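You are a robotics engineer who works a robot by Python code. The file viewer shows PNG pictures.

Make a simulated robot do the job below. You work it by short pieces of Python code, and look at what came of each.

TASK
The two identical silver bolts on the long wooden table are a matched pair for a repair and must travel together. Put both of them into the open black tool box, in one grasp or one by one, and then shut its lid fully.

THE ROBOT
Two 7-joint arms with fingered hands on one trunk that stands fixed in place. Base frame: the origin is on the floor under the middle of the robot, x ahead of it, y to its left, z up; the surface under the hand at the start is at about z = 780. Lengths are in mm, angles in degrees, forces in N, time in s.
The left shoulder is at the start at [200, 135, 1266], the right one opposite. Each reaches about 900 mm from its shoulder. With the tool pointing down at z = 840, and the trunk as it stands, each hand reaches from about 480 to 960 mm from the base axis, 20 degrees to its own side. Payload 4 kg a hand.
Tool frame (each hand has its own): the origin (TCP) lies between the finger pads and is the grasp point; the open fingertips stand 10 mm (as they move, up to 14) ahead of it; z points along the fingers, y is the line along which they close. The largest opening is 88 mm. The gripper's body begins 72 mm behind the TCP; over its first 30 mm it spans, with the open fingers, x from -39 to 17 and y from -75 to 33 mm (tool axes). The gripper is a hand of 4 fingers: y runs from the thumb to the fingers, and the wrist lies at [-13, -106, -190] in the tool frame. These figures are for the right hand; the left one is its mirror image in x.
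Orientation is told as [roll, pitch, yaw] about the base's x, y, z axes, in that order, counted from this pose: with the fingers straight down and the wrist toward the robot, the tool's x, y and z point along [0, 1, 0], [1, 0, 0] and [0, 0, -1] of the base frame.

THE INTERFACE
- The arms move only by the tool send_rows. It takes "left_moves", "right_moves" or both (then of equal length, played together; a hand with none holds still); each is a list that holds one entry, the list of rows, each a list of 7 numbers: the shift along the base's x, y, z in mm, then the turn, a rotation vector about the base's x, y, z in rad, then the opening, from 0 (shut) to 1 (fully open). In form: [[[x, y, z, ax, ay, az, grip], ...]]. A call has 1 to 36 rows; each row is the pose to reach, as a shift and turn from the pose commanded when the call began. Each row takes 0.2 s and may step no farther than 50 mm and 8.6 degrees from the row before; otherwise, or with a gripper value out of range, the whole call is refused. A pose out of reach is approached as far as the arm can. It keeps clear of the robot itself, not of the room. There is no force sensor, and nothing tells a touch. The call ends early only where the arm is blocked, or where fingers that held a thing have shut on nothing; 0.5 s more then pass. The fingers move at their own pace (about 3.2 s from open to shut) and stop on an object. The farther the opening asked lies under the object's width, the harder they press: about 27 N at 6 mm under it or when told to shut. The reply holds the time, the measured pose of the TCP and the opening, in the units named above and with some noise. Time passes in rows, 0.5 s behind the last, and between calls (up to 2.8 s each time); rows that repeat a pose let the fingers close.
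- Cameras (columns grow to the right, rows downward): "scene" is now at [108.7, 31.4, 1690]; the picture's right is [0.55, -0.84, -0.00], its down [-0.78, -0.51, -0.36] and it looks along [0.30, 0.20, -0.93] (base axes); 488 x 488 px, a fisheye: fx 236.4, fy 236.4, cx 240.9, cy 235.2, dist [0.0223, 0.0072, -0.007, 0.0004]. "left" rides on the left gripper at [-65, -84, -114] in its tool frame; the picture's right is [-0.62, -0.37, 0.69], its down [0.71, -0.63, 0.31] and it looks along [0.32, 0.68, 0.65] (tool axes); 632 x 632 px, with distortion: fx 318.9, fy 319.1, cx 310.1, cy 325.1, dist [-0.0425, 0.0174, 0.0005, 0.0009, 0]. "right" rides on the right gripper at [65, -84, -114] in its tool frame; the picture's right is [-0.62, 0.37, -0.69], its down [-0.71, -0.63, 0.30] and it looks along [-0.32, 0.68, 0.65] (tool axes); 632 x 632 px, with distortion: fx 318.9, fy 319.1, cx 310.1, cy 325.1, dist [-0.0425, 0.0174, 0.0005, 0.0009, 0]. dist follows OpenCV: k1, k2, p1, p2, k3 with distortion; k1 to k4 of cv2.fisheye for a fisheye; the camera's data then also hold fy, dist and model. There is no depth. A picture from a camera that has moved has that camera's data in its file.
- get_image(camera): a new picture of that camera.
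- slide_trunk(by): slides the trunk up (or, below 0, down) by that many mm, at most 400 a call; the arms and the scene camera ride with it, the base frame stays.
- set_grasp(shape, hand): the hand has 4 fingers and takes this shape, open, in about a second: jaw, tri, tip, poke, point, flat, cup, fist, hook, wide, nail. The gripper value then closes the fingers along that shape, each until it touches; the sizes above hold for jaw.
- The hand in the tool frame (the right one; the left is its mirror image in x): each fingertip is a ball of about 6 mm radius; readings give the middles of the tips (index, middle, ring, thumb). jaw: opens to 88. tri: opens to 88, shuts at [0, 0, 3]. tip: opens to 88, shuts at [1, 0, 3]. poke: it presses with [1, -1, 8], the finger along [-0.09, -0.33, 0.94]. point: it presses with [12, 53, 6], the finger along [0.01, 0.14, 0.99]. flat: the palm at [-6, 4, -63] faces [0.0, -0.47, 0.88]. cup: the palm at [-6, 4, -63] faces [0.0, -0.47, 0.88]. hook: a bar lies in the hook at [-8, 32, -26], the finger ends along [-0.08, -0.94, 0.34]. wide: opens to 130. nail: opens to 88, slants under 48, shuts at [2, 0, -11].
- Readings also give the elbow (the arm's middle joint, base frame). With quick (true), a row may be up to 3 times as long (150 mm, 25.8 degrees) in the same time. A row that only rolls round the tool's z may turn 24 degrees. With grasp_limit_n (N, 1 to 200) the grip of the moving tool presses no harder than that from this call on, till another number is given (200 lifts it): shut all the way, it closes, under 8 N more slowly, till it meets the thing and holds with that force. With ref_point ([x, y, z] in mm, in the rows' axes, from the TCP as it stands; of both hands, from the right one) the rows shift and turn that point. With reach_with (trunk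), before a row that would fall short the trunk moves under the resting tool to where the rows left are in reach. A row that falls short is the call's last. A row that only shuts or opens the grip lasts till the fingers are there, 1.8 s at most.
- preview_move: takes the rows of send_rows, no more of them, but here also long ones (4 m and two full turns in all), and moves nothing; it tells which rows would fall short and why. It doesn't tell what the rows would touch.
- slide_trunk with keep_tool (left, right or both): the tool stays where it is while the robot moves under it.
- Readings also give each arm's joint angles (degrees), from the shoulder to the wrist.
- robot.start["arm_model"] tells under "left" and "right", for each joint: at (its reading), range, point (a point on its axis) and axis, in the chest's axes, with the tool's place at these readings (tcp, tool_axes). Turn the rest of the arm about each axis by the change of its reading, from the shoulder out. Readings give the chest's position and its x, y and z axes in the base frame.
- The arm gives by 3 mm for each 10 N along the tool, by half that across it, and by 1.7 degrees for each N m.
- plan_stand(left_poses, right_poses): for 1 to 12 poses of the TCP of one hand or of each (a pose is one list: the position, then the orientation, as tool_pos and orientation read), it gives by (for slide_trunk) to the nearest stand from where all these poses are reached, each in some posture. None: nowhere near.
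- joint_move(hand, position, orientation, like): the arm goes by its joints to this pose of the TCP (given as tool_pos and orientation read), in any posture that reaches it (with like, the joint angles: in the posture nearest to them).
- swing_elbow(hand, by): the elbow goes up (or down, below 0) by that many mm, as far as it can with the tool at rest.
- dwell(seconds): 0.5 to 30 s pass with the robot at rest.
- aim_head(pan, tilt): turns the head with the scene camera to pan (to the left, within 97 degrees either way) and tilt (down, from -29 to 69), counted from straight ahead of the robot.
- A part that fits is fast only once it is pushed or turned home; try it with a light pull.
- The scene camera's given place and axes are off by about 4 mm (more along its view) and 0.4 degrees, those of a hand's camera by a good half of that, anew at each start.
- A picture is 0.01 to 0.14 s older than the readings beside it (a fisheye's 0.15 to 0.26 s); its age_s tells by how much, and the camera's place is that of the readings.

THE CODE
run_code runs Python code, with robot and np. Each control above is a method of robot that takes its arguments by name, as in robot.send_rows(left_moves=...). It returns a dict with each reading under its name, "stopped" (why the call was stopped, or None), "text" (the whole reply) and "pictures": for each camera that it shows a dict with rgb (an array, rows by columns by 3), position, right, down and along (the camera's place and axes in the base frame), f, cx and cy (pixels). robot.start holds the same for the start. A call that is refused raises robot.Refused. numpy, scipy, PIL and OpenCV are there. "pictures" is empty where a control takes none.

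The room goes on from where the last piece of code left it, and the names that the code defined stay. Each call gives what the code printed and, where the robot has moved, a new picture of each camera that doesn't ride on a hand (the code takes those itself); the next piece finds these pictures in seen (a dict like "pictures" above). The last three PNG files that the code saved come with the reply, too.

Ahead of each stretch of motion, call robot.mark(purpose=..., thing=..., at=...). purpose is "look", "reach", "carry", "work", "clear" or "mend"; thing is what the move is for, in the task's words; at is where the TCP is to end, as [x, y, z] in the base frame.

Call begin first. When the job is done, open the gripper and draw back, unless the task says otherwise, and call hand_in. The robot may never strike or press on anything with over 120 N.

Request:
begin()

```text
The code runs in /workdir/runs/start0.
time: 0.0
left_tool_pos: [306.5, 520.3, 1228.2]
left_orientation: [0.0, 0.1, 0.0]
left_opening: 87.8
left_shape: jaw
left_fingertips: [[-4.2, 48.2, 1.9], [9.4, 50.1, 3.0], [23.3, 49.8, -0.5], [0.2, -49.7, 1.6]]
left_joint angles: [83.8, 15.9, -7.4, 115.9, 47.0, 59.4, -119.9]
left_elbow: [209.0, 271.6, 1604.4]
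right_tool_pos: [511.6, -29.3, 1278.1]
right_orientation: [0.0, 0.1, 0.0]
right_opening: 87.8
right_shape: jaw
right_fingertips: [[4.1, 49.5, 1.2], [-9.1, 50.3, 2.7], [-22.5, 49.8, -0.1], [0.7, -50.0, 0.6]]
right_joint angles: [-9.5, -15.6, 12.5, 140.6, -27.3, 22.3, 44.9]
right_elbow: [136.8, -135.9, 1620.8]
trunk travel left (down, up): [-721.0, 49.0]
chest position: [200.9, 0.8, 1265.9]
chest axes: [[1.0, -0.0002, -0.0009], [0.0002, 1.0, -0.0004], [0.0009, 0.0004, 1.0]]
head pan, tilt: [33.1, 68.8]
at 0 s; pictures: scene
```

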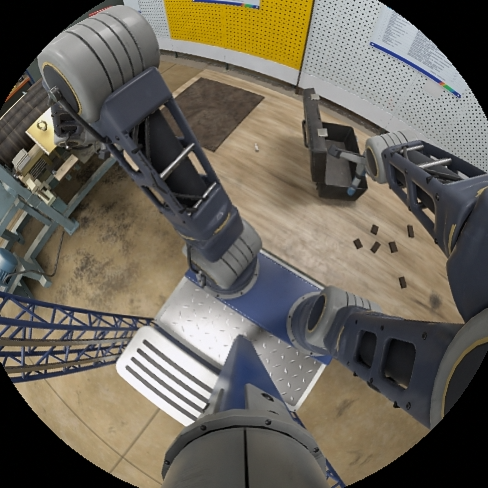

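```python
from PIL import Image
import cv2, json
s=robot.start
print(s.keys())
for k,v in s.items():
    if k not in('pictures','text'): print(k,v)
for c,p in s['pictures'].items():
    print(c,{k:v for k,v in p.items() if k!='rgb'})
p=s['pictures']['scene']
Image.fromarray(p['rgb']).resize((1464,1464),Image.LANCZOS).save('s0.png')
for c in('left','right'):
    r=robot.get_image(camera=c)
    print(r.keys())
    q=r['pictures'][c]
    print({k:v for k,v in q.items() if k!='rgb'})
    Image.fromarray(q['rgb']).resize((1264,1264),Image.LANCZOS).save(c+'0.png')
    globals()[c+'0']=q
scene0=p
```

```text
dict_keys(['stopped', 'text', 'time', 'left_tool_pos', 'left_orientation', 'left_opening', 'left_shape', 'left_fingertips', 'left_joint angles', 'left_elbow', 'right_tool_pos', 'right_orientation', 'right_opening', 'right_shape', 'right_fingertips', 'right_joint angles', 'right_elbow', 'trunk travel left (down, up)', 'chest position', 'chest axes', 'head pan, tilt', 'pictures', 'arm_model'])
stopped None
time 0.0
left_tool_pos [306.5, 520.3, 1228.2]
left_orientation [0.0, 0.1, 0.0]
left_opening 87.8
left_shape jaw
left_fingertips [[-4.2, 48.2, 1.9], [9.4, 50.1, 3.0], [23.3, 49.8, -0.5], [0.2, -49.7, 1.6]]
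left_joint angles [83.8, 15.9, -7.4, 115.9, 47.0, 59.4, -119.9]
left_elbow [209.0, 271.6, 1604.4]
right_tool_pos [511.6, -29.3, 1278.1]
right_orientation [0.0, 0.1, 0.0]
right_opening 87.8
right_shape jaw
right_fingertips [[4.1, 49.5, 1.2], [-9.1, 50.3, 2.7], [-22.5, 49.8, -0.1], [0.7, -50.0, 0.6]]
right_joint angles [-9.5, -15.6, 12.5, 140.6, -27.3, 22.3, 44.9]
right_elbow [136.8, -135.9, 1620.8]
trunk travel left (down, up) [-721.0, 49.0]
chest position [200.9, 0.8, 1265.9]
chest axes [[1.0, -0.0002, -0.0009], [0.0002, 1.0, -0.0004], [0.0009, 0.0004, 1.0]]
head pan, tilt [33.1, 68.8]
arm_model {'left': {'at': [83.8, 15.92, -7.43, 115.95, 47.04, 59.36, -119.92], 'range': [[-124.0, 124.0], [-84.0, 118.0], [-147.0, 147.0], [2.0, 147.0], [-164.0, 164.0], [-115.0, 115.0], [-172.0, 172.0]], 'point': [[-1.0, 134.6, -149.5], [-1.1, 134.5, 0.5], [2.0, 164.0, 104.5], [8.3, 268.3, 337.1], [5.2, 369.2, 296.7], [-2.5, 531.3, 152.1], [39.7, 531.4, 96.3]], 'axis': [[-0.0009, -0.0004, 1.0], [-0.9942, 0.108, -0.0008], [-0.0288, -0.2723, -0.9618], [-0.9993, -0.0166, 0.0346], [0.0354, -0.7459, 0.6651], [-0.6918, -0.4986, -0.5224], [-0.6025, -0.0003, 0.7982]], 'slides': [False, False, False, False, False, False, False], 'tcp': [103.6, 518.8, -37.6], 'tool_axes': [[0.0, 1.0, 0.0004], [1.0, 0.0, 0.0008], [0.0008, 0.0004, -1.0]]}, 'right': {'at': [-9.48, -15.64, 12.49, 140.6, -27.26, 22.32, 44.92], 'range': [[-124.0, 124.0], [-84.0, 118.0], [-147.0, 147.0], [2.0, 147.0], [-164.0, 164.0], [-115.0, 115.0], [-172.0, 172.0]], 'point': [[-1.0, -135.4, -149.6], [-1.1, -135.5, 0.4], [-29.9, -140.3, 104.5], [-64.2, -138.0, 357.1], [33.9, -101.0, 328.4], [201.7, -42.7, 203.2], [243.9, -42.7, 147.3]], 'axis': [[0.0009, 0.0004, -1.0], [-0.1647, 0.9863, 0.0002], [-0.2667, -0.0448, 0.9627], [-0.3663, 0.9287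, -0.0583], [0.772, 0.2683, -0.5762], [-0.5635, 0.7083, -0.4252], [0.6025, 0.0003, -0.7981]], 'slides': [False, False, False, False, False, False, False], 'tcp': [307.8, -30.1, 13.4], 'tool_axes': [[0.0, 1.0, 0.0004], [1.0, 0.0, 0.0008], [0.0008, 0.0004, -1.0]]}}
scene {'position': array([ 108.7,   31.4, 1690. ]), 'right': array([ 5.462e-01, -8.376e-01, -2.000e-04]), 'down': array([-0.781 , -0.5092, -0.3615]), 'along': array([ 0.3027,  0.1976, -0.9324]), 'f': 236.4, 'cx': 240.9, 'cy': 235.2, 'fy': 236.4, 'dist': array([ 0.0223,  0.0072, -0.007 ,  0.0004]), 'model': 'fisheye', 'age_s': 0.167}
right {'position': array([ 426.1,   35.5, 1392.8]), 'right': array([ 0.369 , -0.6194,  0.693 ]), 'down': array([-0.6307, -0.7145, -0.3028]), 'along': array([ 0.6828, -0.3253, -0.6543]), 'f': 318.9, 'cx': 310.1, 'cy': 325.1, 'fy': 319.1, 'dist': array([-0.0425,  0.0174,  0.0005,  0.0009,  0.    ]), 'model': 'radial', 'age_s': 0.041}
left {'position': array([ 222.4,  455.1, 1340.1]), 'right': array([-0.3686, -0.6201, -0.6924]), 'down': array([-0.6302,  0.7144, -0.3042]), 'along': array([ 0.6833,  0.3242, -0.6542]), 'f': 318.9, 'cx': 310.1, 'cy': 325.1, 'fy': 319.1, 'dist': array([-0.0425,  0.0174,  0.0005,  0.0009,  0.    ]), 'model': 'radial', 'age_s': 0.03}
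dict_keys(['stopped', 'text', 'taken', 'pictures'])
{'position': array([ 222.4,  455.1, 1340.1]), 'right': array([-0.3686, -0.6201, -0.6924]), 'down': array([-0.6302,  0.7144, -0.3042]), 'along': array([ 0.6833,  0.3242, -0.6542]), 'f': 318.9, 'cx': 310.1, 'cy': 325.1, 'fy': 319.1, 'dist': array([-0.0425,  0.0174,  0.0005,  0.0009,  0.    ]), 'model': 'radial', 'age_s': 0.03}
dict_keys(['stopped', 'text', 'taken', 'pictures'])
{'position': array([ 426.1,   35.5, 1392.8]), 'right': array([ 0.369 , -0.6194,  0.693 ]), 'down': array([-0.6307, -0.7145, -0.3028]), 'along': array([ 0.6828, -0.3253, -0.6543]), 'f': 318.9, 'cx': 310.1, 'cy': 325.1, 'fy': 319.1, 'dist': array([-0.0425,  0.0174,  0.0005,  0.0009,  0.    ]), 'model': 'radial', 'age_s': 0.041}
at 0 s; pictures: s0.png, left0.png, right0.png
```

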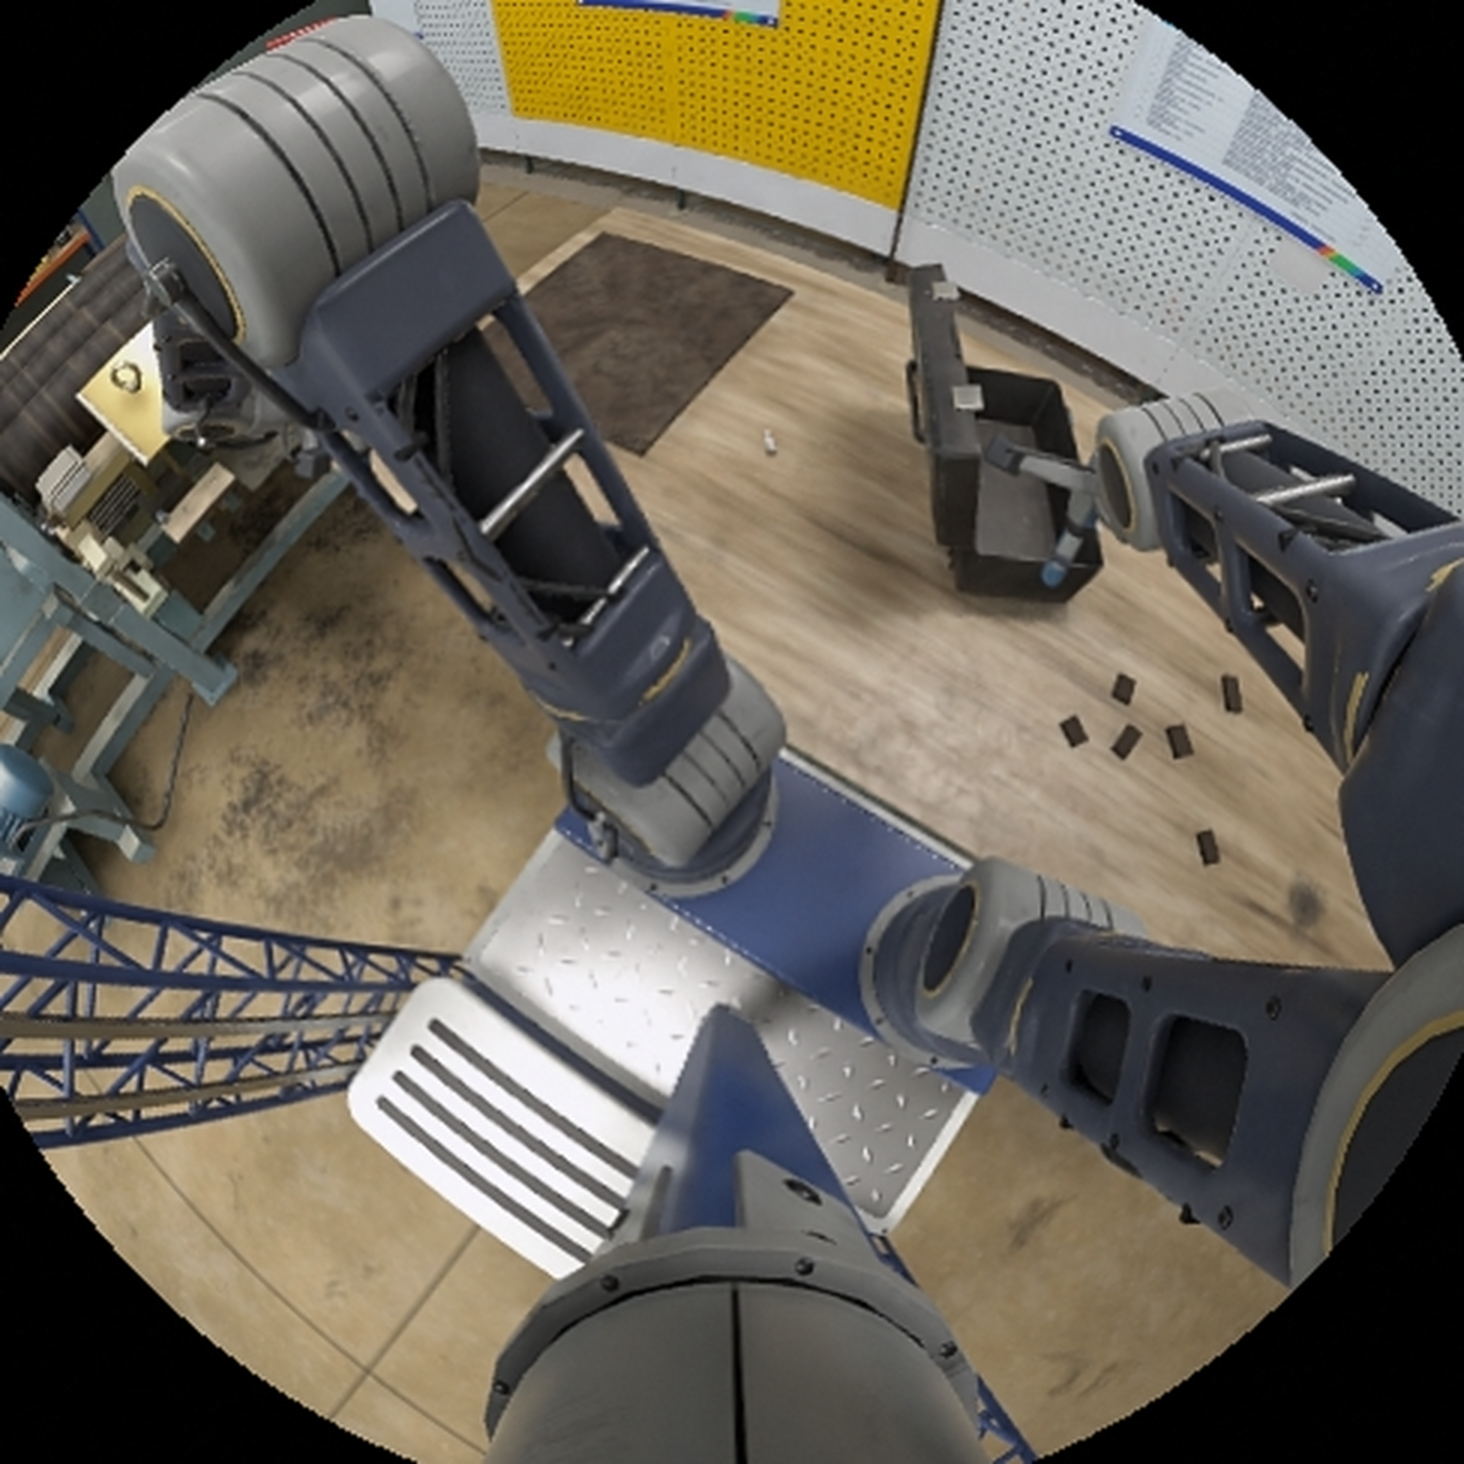

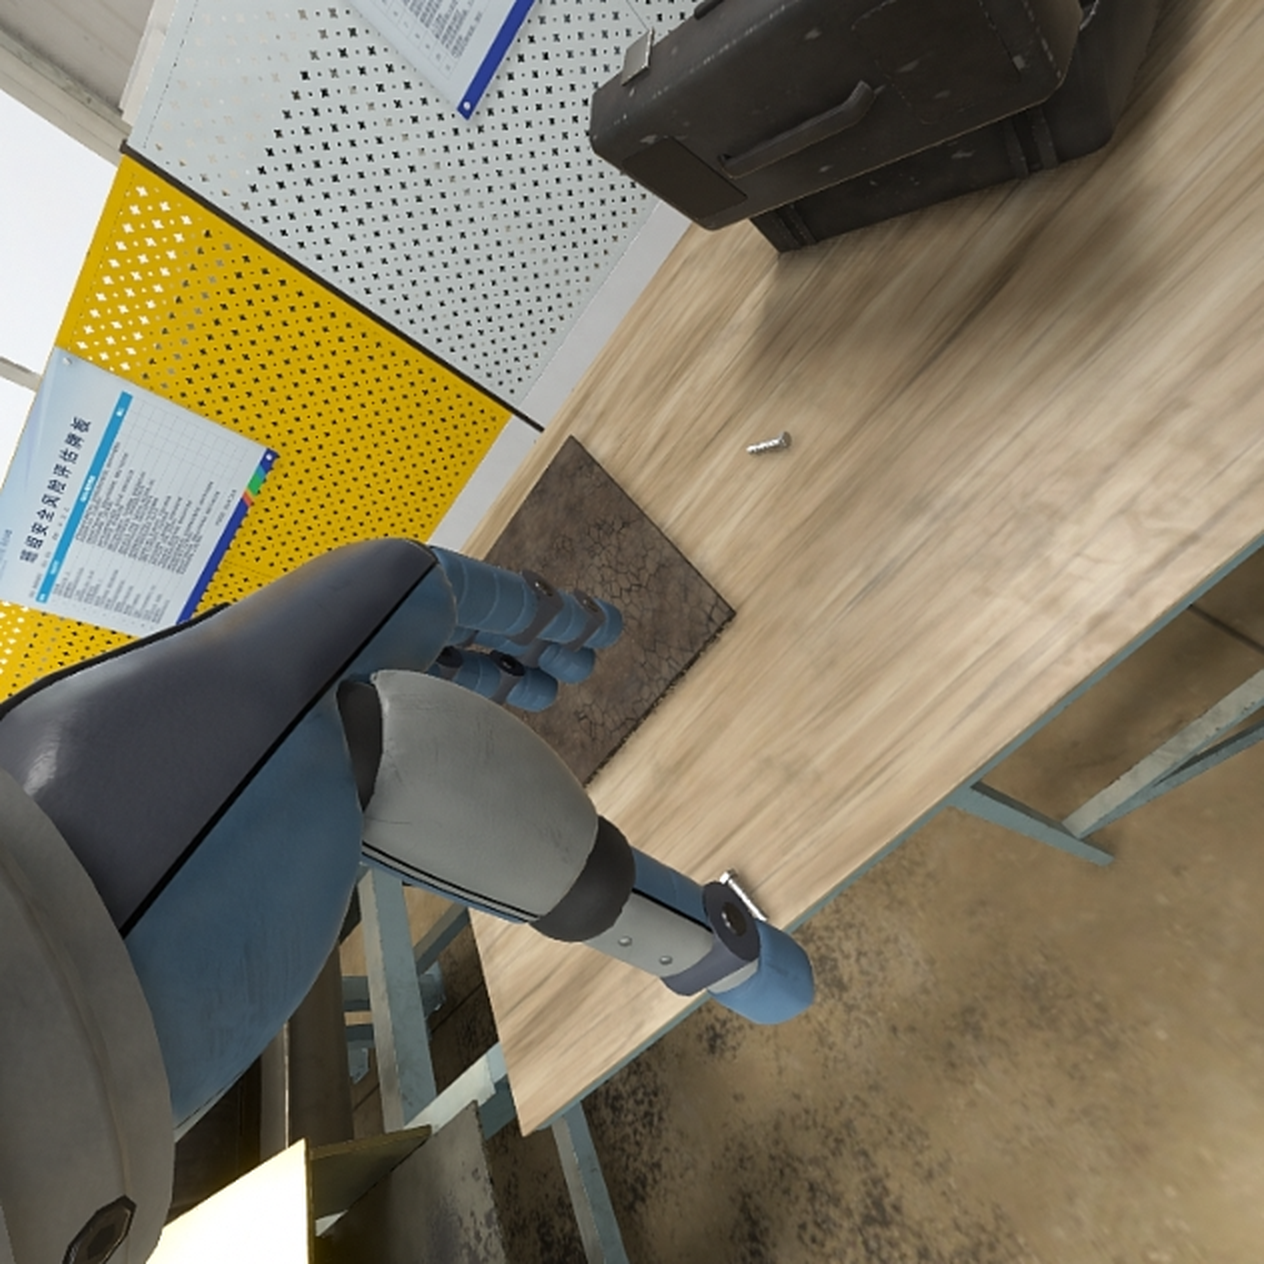

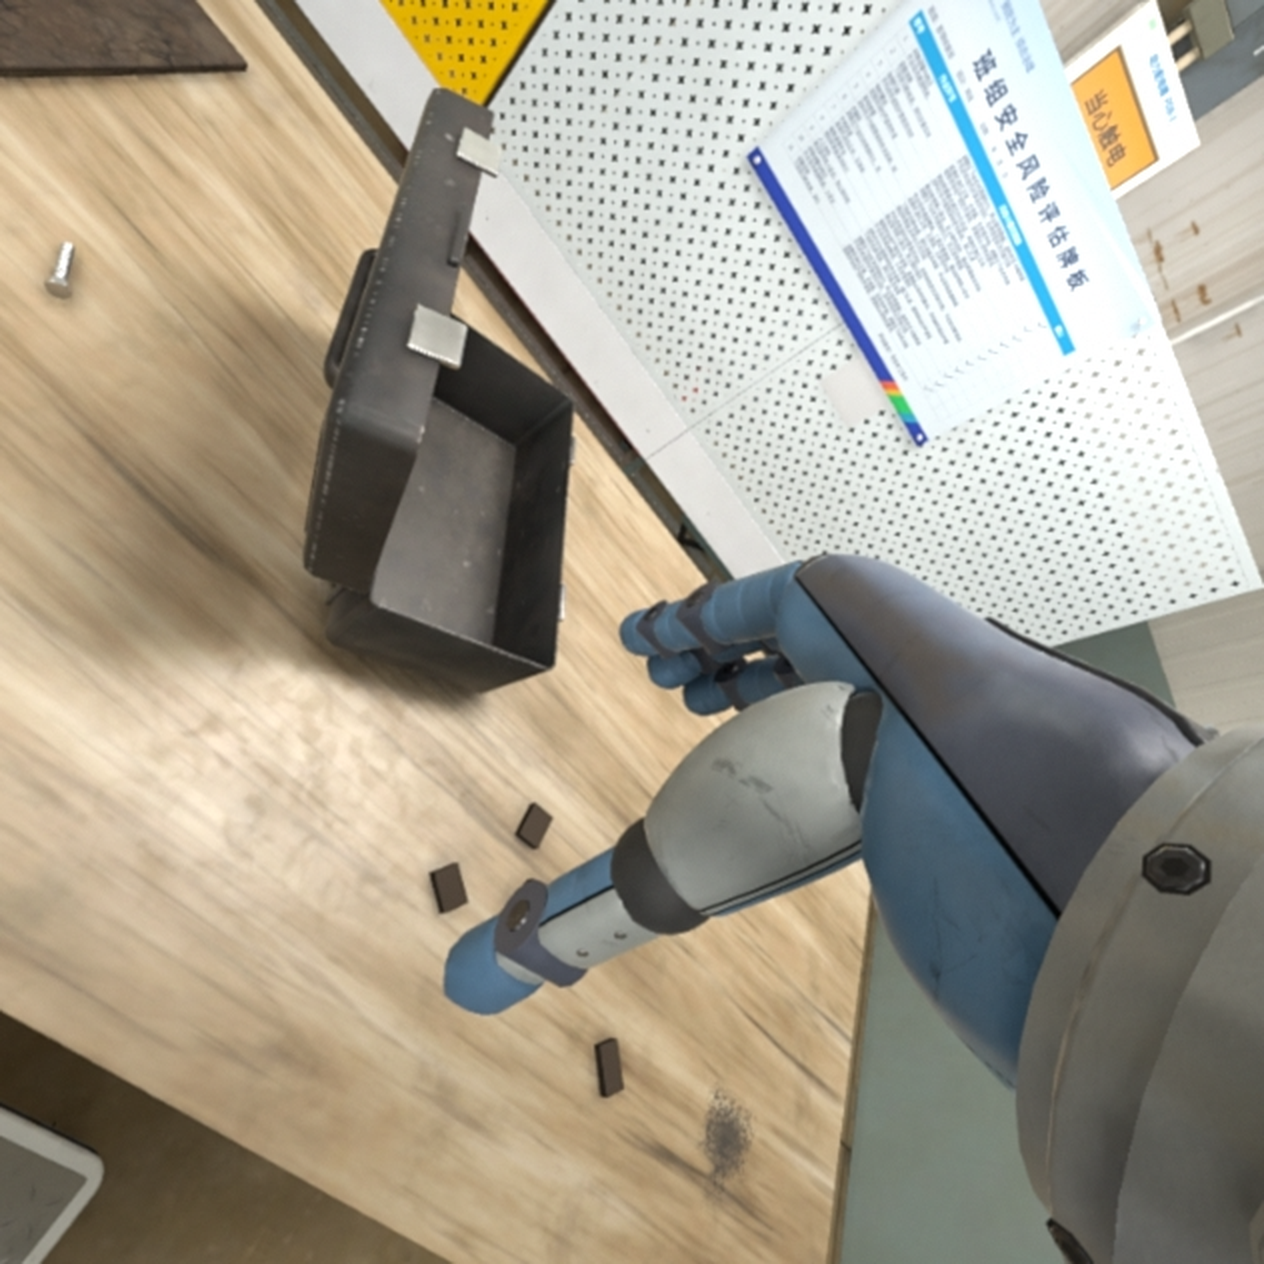

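```python
from scipy.spatial.transform import Rotation as Rot
np.set_printoptions(precision=1,suppress=True,linewidth=150)
def Kof(p): return np.array([[p['f'],0,p['cx']],[0,p.get('fy',p['f']),p['cy']],[0,0,1.]])
def Rof(p): return np.array([p['right'],p['down'],p['along']],float)
def ray(p,u,v):
    pts=np.array([[[u,v]]],float)
    if p.get('model')=='fisheye': n=cv2.fisheye.undistortPoints(pts,Kof(p),np.array(p['dist'],float))
    else: n=cv2.undistortPointsIter(pts,Kof(p),np.array(p['dist'],float),None,None,(cv2.TERM_CRITERIA_COUNT|cv2.TERM_CRITERIA_EPS,50,1e-9))
    d=Rof(p).T@np.array([*n[0,0],1.]); return np.array(p['position'],float),d/np.linalg.norm(d)
def proj(p,P):
    P=np.atleast_2d(np.array(P,float)); c=(P-p['position'])@Rof(p).T
    if p.get('model')=='fisheye':
        r=np.hypot(c[:,0],c[:,1]); th=np.arctan2(r,c[:,2]); k=p['dist']
        td=th*(1+k[0]*th**2+k[1]*th**4+k[2]*th**6+k[3]*th**8)
        return np.c_[p['cx']+p['f']*td*c[:,0]/np.maximum(r,1e-9),p['cy']+p['fy']*td*c[:,1]/np.maximum(r,1e-9)]
    o,_=cv2.projectPoints(c,np.zeros(3),np.zeros(3),Kof(p),np.array(p['dist'],float)); return o[:,0]
def onz(p,u,v,z=780):
    o,d=ray(p,u,v); return o+d*(z-o[2])/d[2]
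def tri(*obs):
    A=np.zeros((3,3));b=np.zeros(3);rs=[]
    for p,u,v in obs:
        o,d=ray(p,u,v);M=np.eye(3)-np.outer(d,d);A+=M;b+=M@o;rs.append((o,M))
    X=np.linalg.solve(A,b); return X,[round(float(np.linalg.norm(M@(X-o))),1) for o,M in rs]
def crop(p,u0,v0,u1,v1,name,S=None,gamma=1,grid=10):
    im=p['rgb'] if isinstance(p,dict) else p
    if S is None: S=max(1,int(1200/max(u1-u0,v1-v0)))
    a=im[v0:v1,u0:u1].astype(float)/255
    a=(a**gamma*255).astype(np.uint8)
    a=cv2.resize(a,None,fx=S,fy=S,interpolation=cv2.INTER_CUBIC)
    a=np.ascontiguousarray(a)
    for u in range((u0//grid+1)*grid,u1,grid):
        x=int((u-u0+.5)*S); cv2.line(a,(x,0),(x,8),(255,0,0),1); cv2.putText(a,str(u),(x-12,20),0,.38,(255,0,0),1)
    for v in range((v0//grid+1)*grid,v1,grid):
        y=int((v-v0+.5)*S); cv2.line(a,(0,y),(8,y),(255,0,0),1); cv2.putText(a,str(v),(10,y+4),0,.38,(255,0,0),1)
    Image.fromarray(a).save(name); return S
print('b1',tri((scene0,769/3-.33,441/3-.33),(left0,769/2-.25,445/2-.25),(right0,62/2-.25,270/2-.25)))
print('b2',onz(left0,728/2,878/2,785),onz(left0,765/2,918/2,785))
print('mat corner',tri((scene0,794/3,292/3),(left0,571/2,435/2),(right0,246/2,67/2)))
print('edge',onz(left0,525/2,1135/2),onz(left0,1260/2,535/2),onz(right0,0,1010/2),onz(right0,440/2,1260/2))
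print(crop(left0,340,415,410,485,'a.png'),crop(left0,355,195,415,250,'b.png'),crop(right0,130,30,330,360,'c.png',S=4,gamma=.6,grid=20))
```

```text
b1 (array([840.6, 415.1, 786.4]), [6.6, 0.6, 6.5])
b2 [471.  754.6 785. ] [418.5 740.9 785. ]
mat corner (array([1247.3,  598.3,  784.7]), [1.6, 4.4, 5.9])
edge [ 402.2 1149.6  780. ] [402.9 264.6 780. ] [405.4 -12.4 780. ] [ 403.7 -413.9  780. ]
17 20 4
at 0 s; pictures: a.png, b.png, c.png
```

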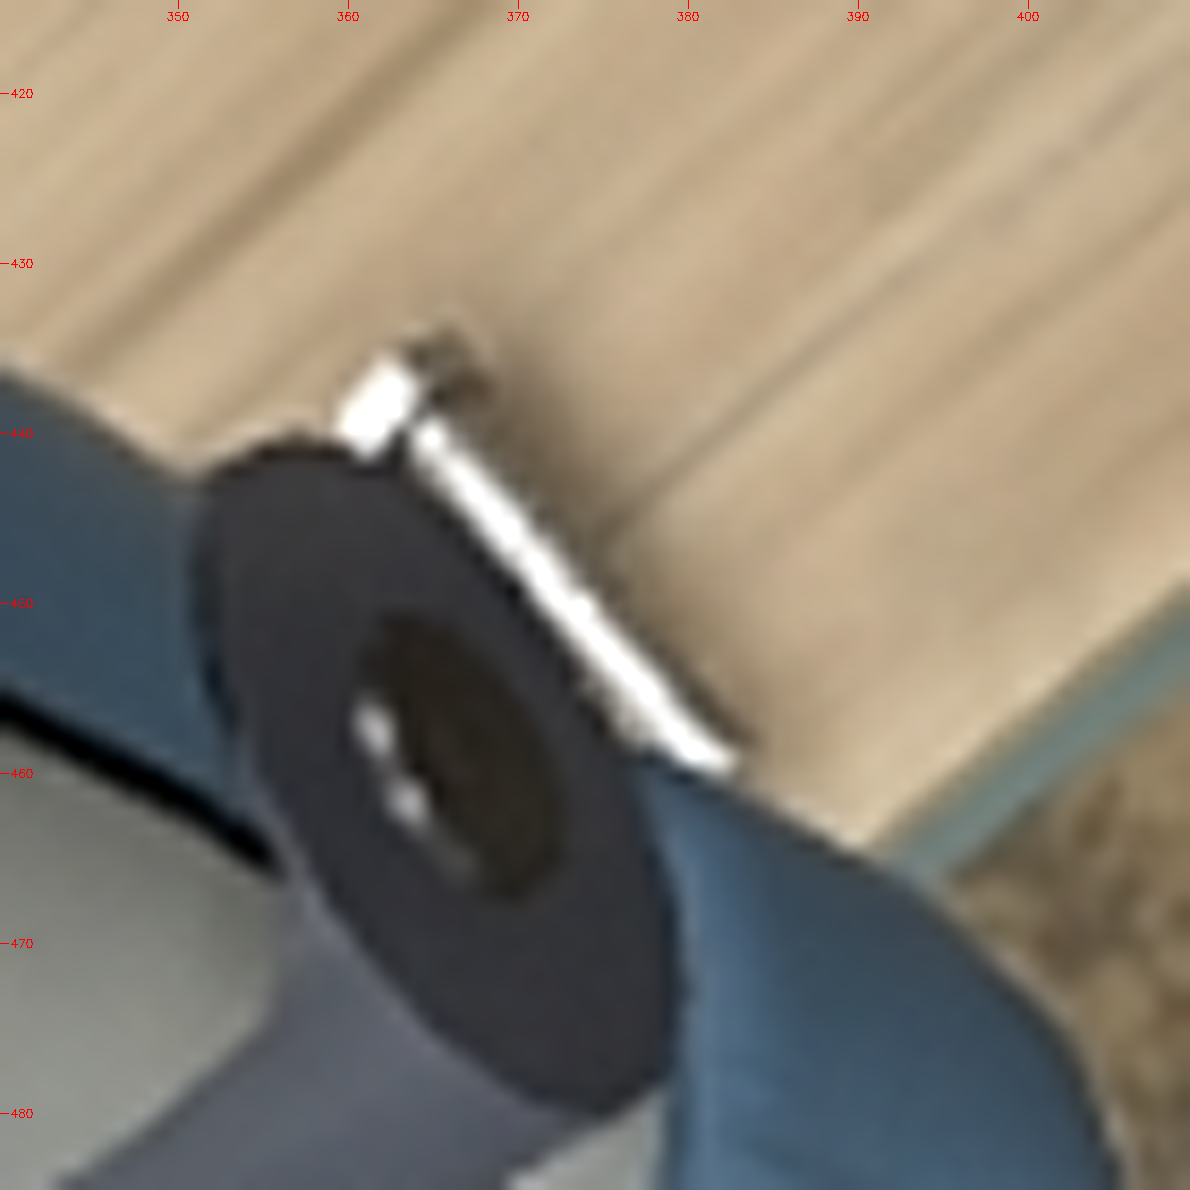

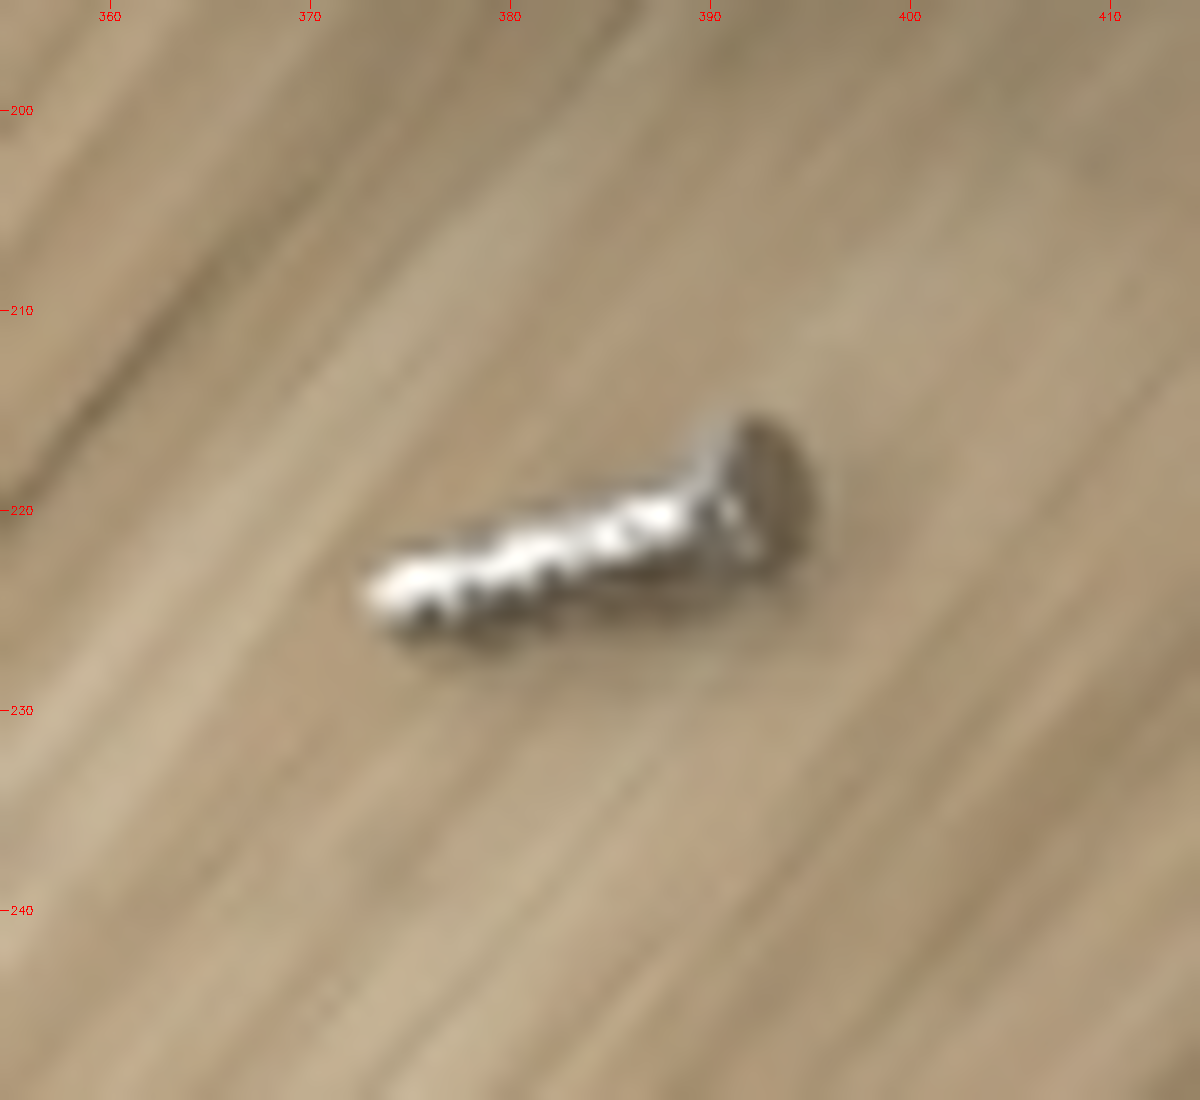

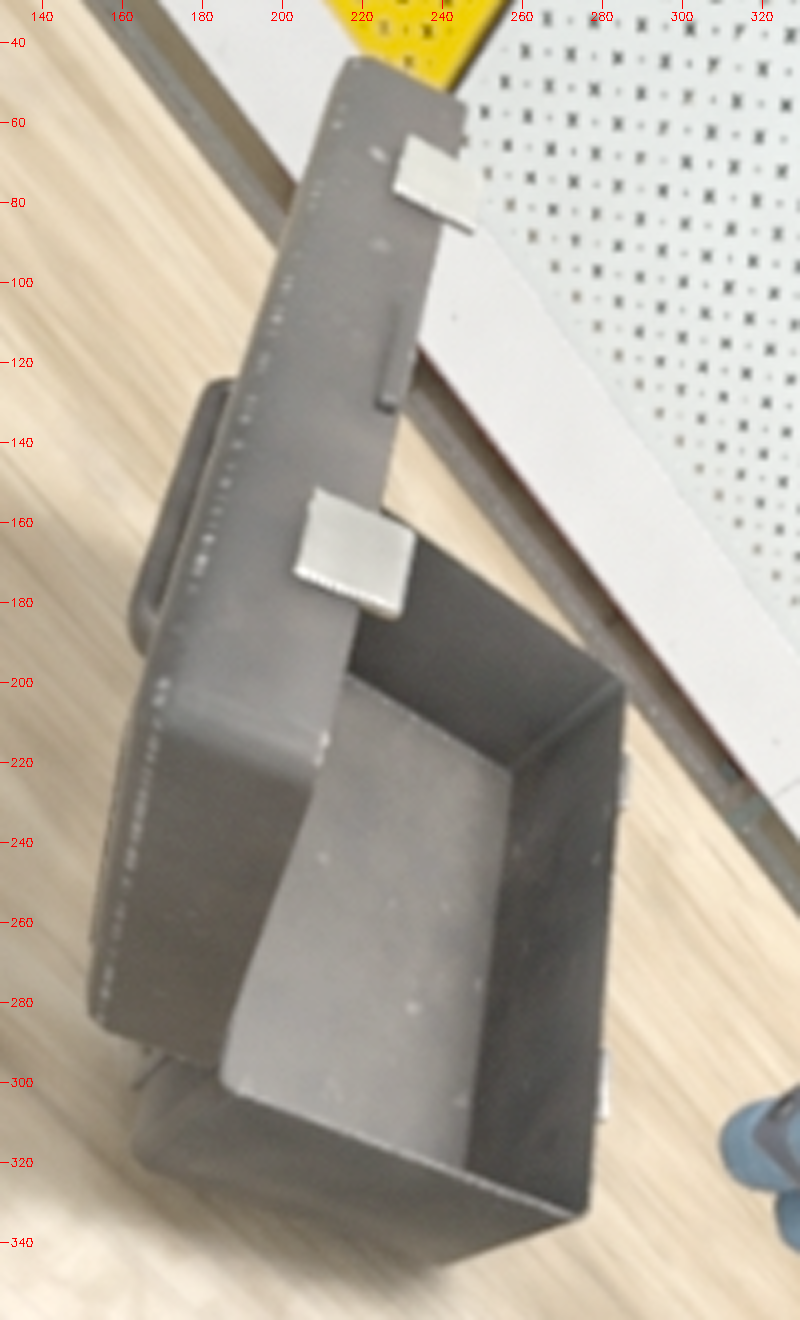

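```python
print(crop(scene0,290,75,390,215,'a.png',S=9,gamma=.6),crop(left0,280,0,600,140,'b.png',S=4,gamma=.55,grid=20),crop(right0,0,105,60,165,'c.png',S=14))
```

```text
9 4 14
at 0 s; pictures: a.png, b.png, c.png
```

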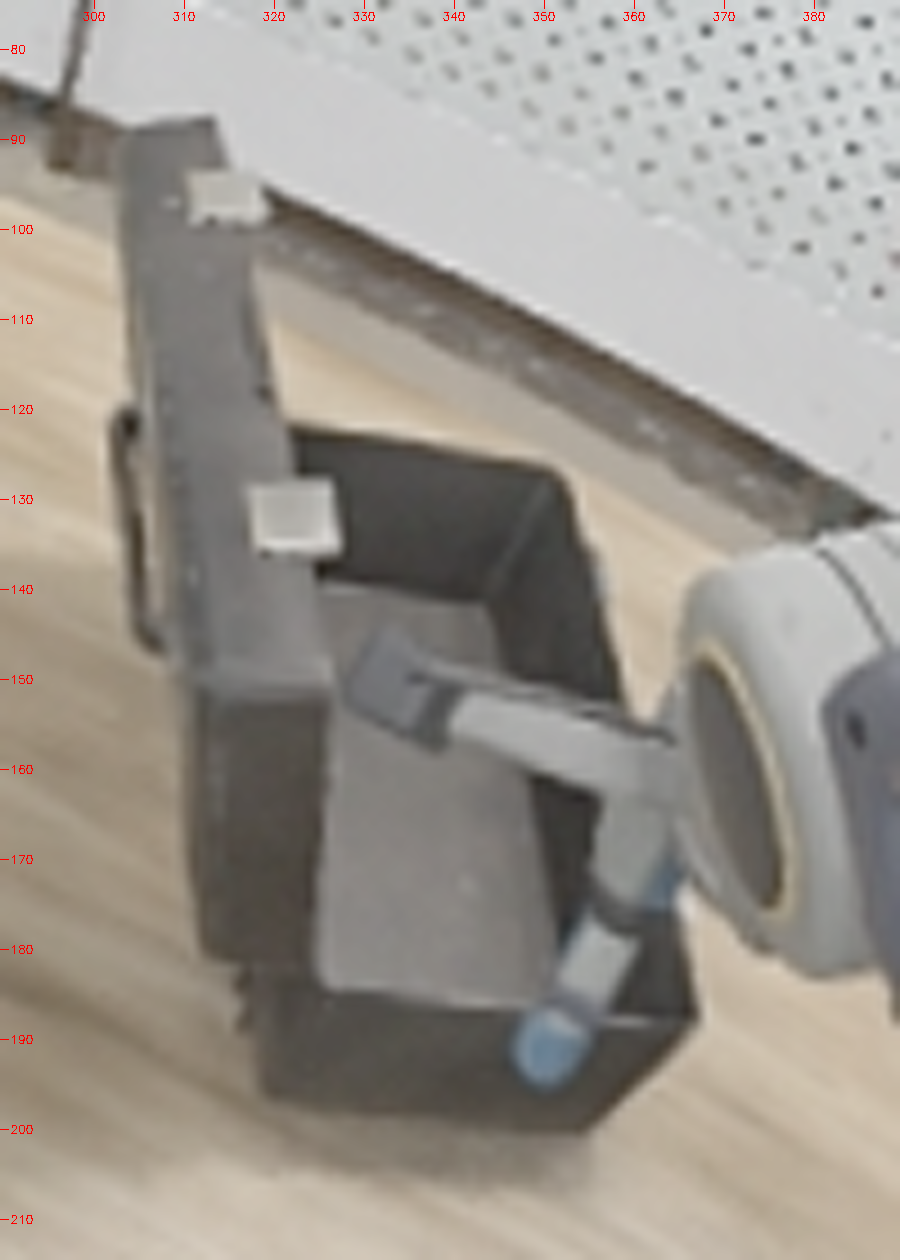

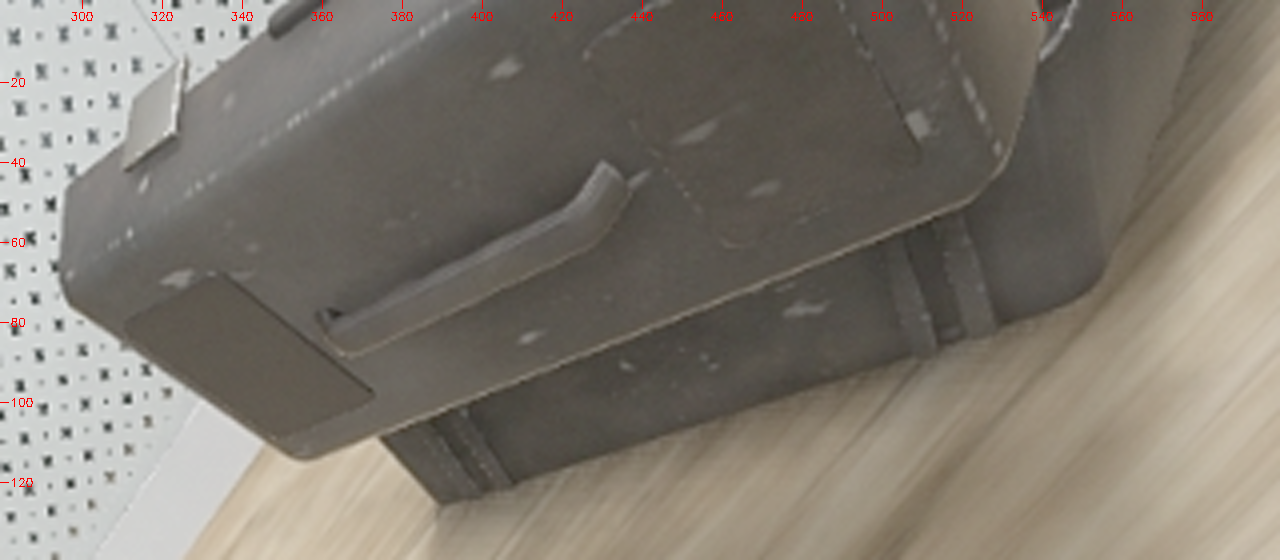

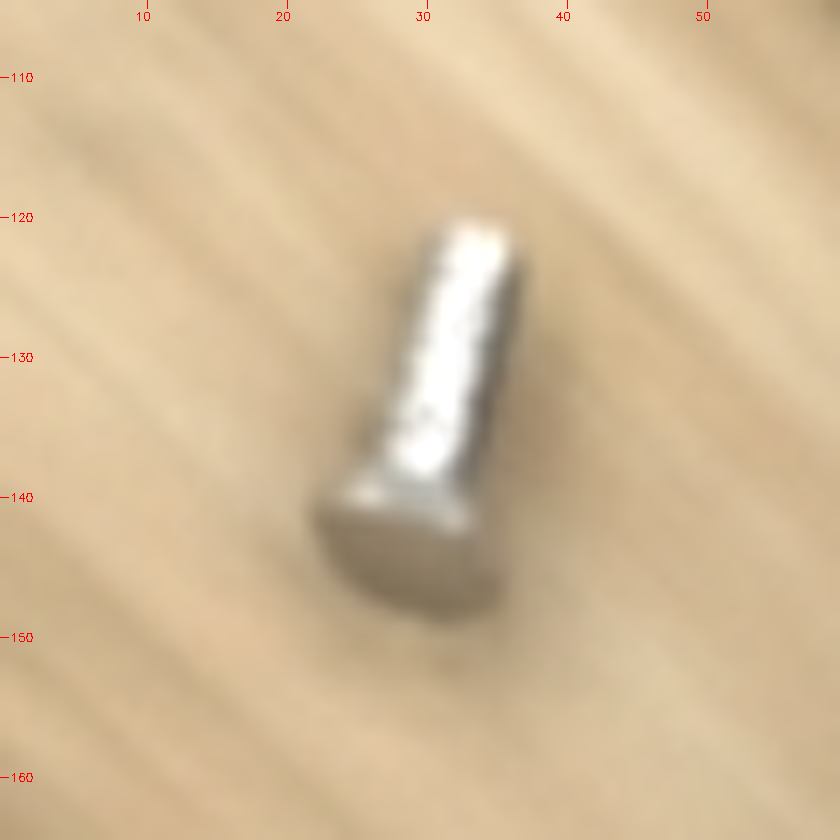

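```python
S,L,Rr=scene0,left0,right0
print('b1 head',tri((L,393,219),(Rr,29,144.5)),onz(L,393,219,790),onz(Rr,29,144.5,790))
print('b1 tip',tri((L,373.5,224.5),(Rr,33.7,121.5)),onz(L,373.5,224.5,786),onz(Rr,33.7,121.5,786))
print('rim near front',tri((S,367.5,188),(Rr,276.5,333)))
print('rim far front',tri((S,351.5,127),(Rr,286,200)))
print('rim near hinge',tri((S,325,184),(Rr,186,300.5)))
print('bottom near front',tri((S,355,200.5),(Rr,240,346)),onz(Rr,240,346),onz(S,355,200.5))
print('bottom near back',tri((S,318.5,196),(Rr,164,320),(L,554,71)),onz(Rr,164,320),onz(L,554,71))
print('bottom far back',onz(L,390,126))
print('floor far front',tri((S,343.5,141.5),(Rr,257,222.5)))
print('lid near top inner',tri((S,326.3,151.5),(Rr,208.5,224)))
print('lid near top outer',tri((S,311,151),(Rr,170.5,207)))
print('lid far top inner',tri((S,313.3,87.7),(Rr,246,55)),tri((L,297,46),(Rr,246,55)))
print('lid far top outer',tri((S,303.3,90),(Rr,217,44)))
print('near latch',tri((S,317.3,128.3),(Rr,208.5,151.5)),tri((S,326.3,127.8),(Rr,233.5,163)),tri((S,327.5,136),(Rr,229.5,183.5)),tri((S,318,136),(Rr,203,173)))
print('far latch',tri((L,311,42),(Rr,227.5,77)),tri((L,326,14),(Rr,248,88)))
print('handle',tri((L,361,85),(Rr,184,125)),tri((L,432,43),(Rr,164,188)))
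```

```text
b1 head (array([821. , 395.8, 786.4]), [2.8, 2.8]) [820.9 397.1 790. ] [815.6 391.4 790. ]
b1 tip (array([864.3, 433. , 784.5]), [3.1, 3.1]) [866.8 434.2 786. ] [859.8 429.5 786. ]
rim near front (array([ 807.5, -133.1,  947.4]), [0.5, 0.5])
rim far front (array([1196.4,   42.7,  892.6]), [3.7, 3.7])
rim near hinge (array([731.4,  26. , 921.5]), [4.7, 4.7])
bottom near front (array([ 804.5, -124.3,  835.7]), [1.3, 1.3]) [ 841.1 -139.1  780. ] [ 851.2 -135.6  780. ]
bottom near back (array([749.5,  24.3, 793.7]), [6.3, 5.7, 2.0]) [756.1  18.3 780. ] [759.9  14.5 780. ]
bottom far back [1092.1  203.1  780. ]
floor far front (array([1421.4,   50.9,  582.8]), [3.8, 3.8])
lid near top inner (array([ 763.9,   81.9, 1051.5]), [2.5, 2.5])
lid near top outer (array([787. , 140.5, 991.1]), [2.6, 2.6])
lid far top inner (array([1075.2,  273.6, 1091.7]), [0.3, 0.3]) (array([1049.7,  264.4, 1106.9]), [3.0, 3.0])
lid far top outer (array([1047.1,  310. , 1074.2]), [1.5, 1.5])
near latch (array([ 838.3,  157.2, 1072.4]), [1.0, 1.0]) (array([ 871.9,  129.3, 1068.8]), [0.2, 0.2]) (array([ 833.6,  108. , 1066.6]), [0.8, 0.8]) (array([ 823.5,  141.9, 1050.7]), [0.7, 0.7])
far latch (array([ 990.1,  249.8, 1096.1]), [12.6, 12.6]) (array([ 975.1,  208.1, 1113. ]), [3.9, 3.9])
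handle (array([936.2, 244. , 993.5]), [3.0, 3.0]) (array([ 790.3,  163.5, 1005.4]), [2.8, 2.8])
at 0 s; pictures: none, as the robot has not moved
```

```python
from scipy.optimize import least_squares
R0=np.array([[0,1,0],[1,0,0],[0,0,-1.]]).T
def Rt(rpy): return Rot.from_euler('xyz',rpy,degrees=True).as_matrix()@R0
def rpy_of(R): return Rot.from_matrix(R@R0.T).as_euler('xyz',degrees=True)
AM=robot.start['arm_model']
def fk(h,q,chest):
    m=AM[h]; R=np.eye(3); t=np.zeros(3); pts=[];axs=[]
    for i in range(7):
        p=np.array(m['point'][i]);a=np.array(m['axis'][i]);a/=np.linalg.norm(a)
        pts.append(R@p+t+chest);axs.append(R@a)
        Ri=Rot.from_rotvec(a*np.radians(q[i]-m['at'][i])).as_matrix()
        t=R@(p-Ri@p)+t; R=R@Ri
    return R@np.array(m['tcp'])+t+chest, R@np.array(m['tool_axes']).T, np.array(pts), np.array(axs)
def ik(h,P,R,chest,q0,w=0.02):
    rg=np.array(AM[h]['range']); q0=np.clip(q0,rg[:,0]+2.01,rg[:,1]-2.01)
    def f(q):
        p,r,_,_=fk(h,q,chest)
        return np.r_[p-P,Rot.from_matrix(r@R.T).as_rotvec()*300,w*(q-q0)]
    s=least_squares(f,q0,bounds=(rg[:,0]+2,rg[:,1]-2)); return s.x,np.linalg.norm(s.fun[:6])
# box model: origin near-back bottom corner, a along length, b toward front
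def boxf(m):
    c,s=np.cos(np.radians(m['yaw'])),np.sin(np.radians(m['yaw']))
    return np.array([m['x'],m['y'],780.]),np.array([c,s,0]),np.array([s,-c,0])
def B(m,a,b,h):
    o,ea,eb=boxf(m); return o+a*ea+b*eb+[0,0,h]
def toB(m,P):
    o,ea,eb=boxf(m); d=np.array(P)-o; return np.stack([d@ea,d@eb,d[...,2]],-1)
def Lid(m,a,b,h,ang=None):
    t=np.radians(m['ang'] if ang is None else ang); b=b-m['hb']
    return B(m,a,m['hb']+b*np.cos(t)-h*np.sin(t),m['H']+b*np.sin(t)+h*np.cos(t))
def edges(F,L_,W,H):
    E=[]
    for b in(0,W):
        for h in(0,H):E.append((F(0,b,h),F(L_,b,h)))
    for a in(0,L_):
        for h in(0,H):E.append((F(a,0,h),F(a,W,h)))
        for b in(0,W):E.append((F(a,b,0),F(a,b,H)))
    return E
def overlay(p,m,box,name,S=4,gamma=.6,ang=None,extra=[]):
    u0,v0,u1,v1=box; crop(p,*box,name,S=S,gamma=gamma,grid=20); a=np.array(Image.open(name))
    for E,col in((edges(lambda *x:B(m,*x),m['L'],m['W'],m['H']),(0,255,0)),(edges(lambda *x:Lid(m,*x,ang),m['L'],m['W'],m['T']),(255,0,255)),(extra,(0,255,255))):
        for A,Bq in E:
            PP=np.linspace(A,Bq,20); cc=(PP-p['position'])@Rof(p).T
            ok=cc[:,2]>0.5*np.hypot(cc[:,0],cc[:,1])
            if ok.sum()<2: continue
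            uv=(proj(p,PP[ok])-[u0,v0]+.5)*S
            cv2.polylines(a,[uv.astype(np.int32)],False,col,1,cv2.LINE_AA)
    Image.fromarray(a).save(name)
M=dict(x=754,y=17,yaw=29,L=388,W=182,H=128,T=50,ang=100,hb=0)
overlay(right0,M,(130,30,330,360),'a.png'); overlay(left0,M,(280,0,600,140),'b.png'); overlay(scene0,M,(290,75,390,215),'c.png',S=8)
```

```text
at 0 s; pictures: a.png, b.png, c.png
```

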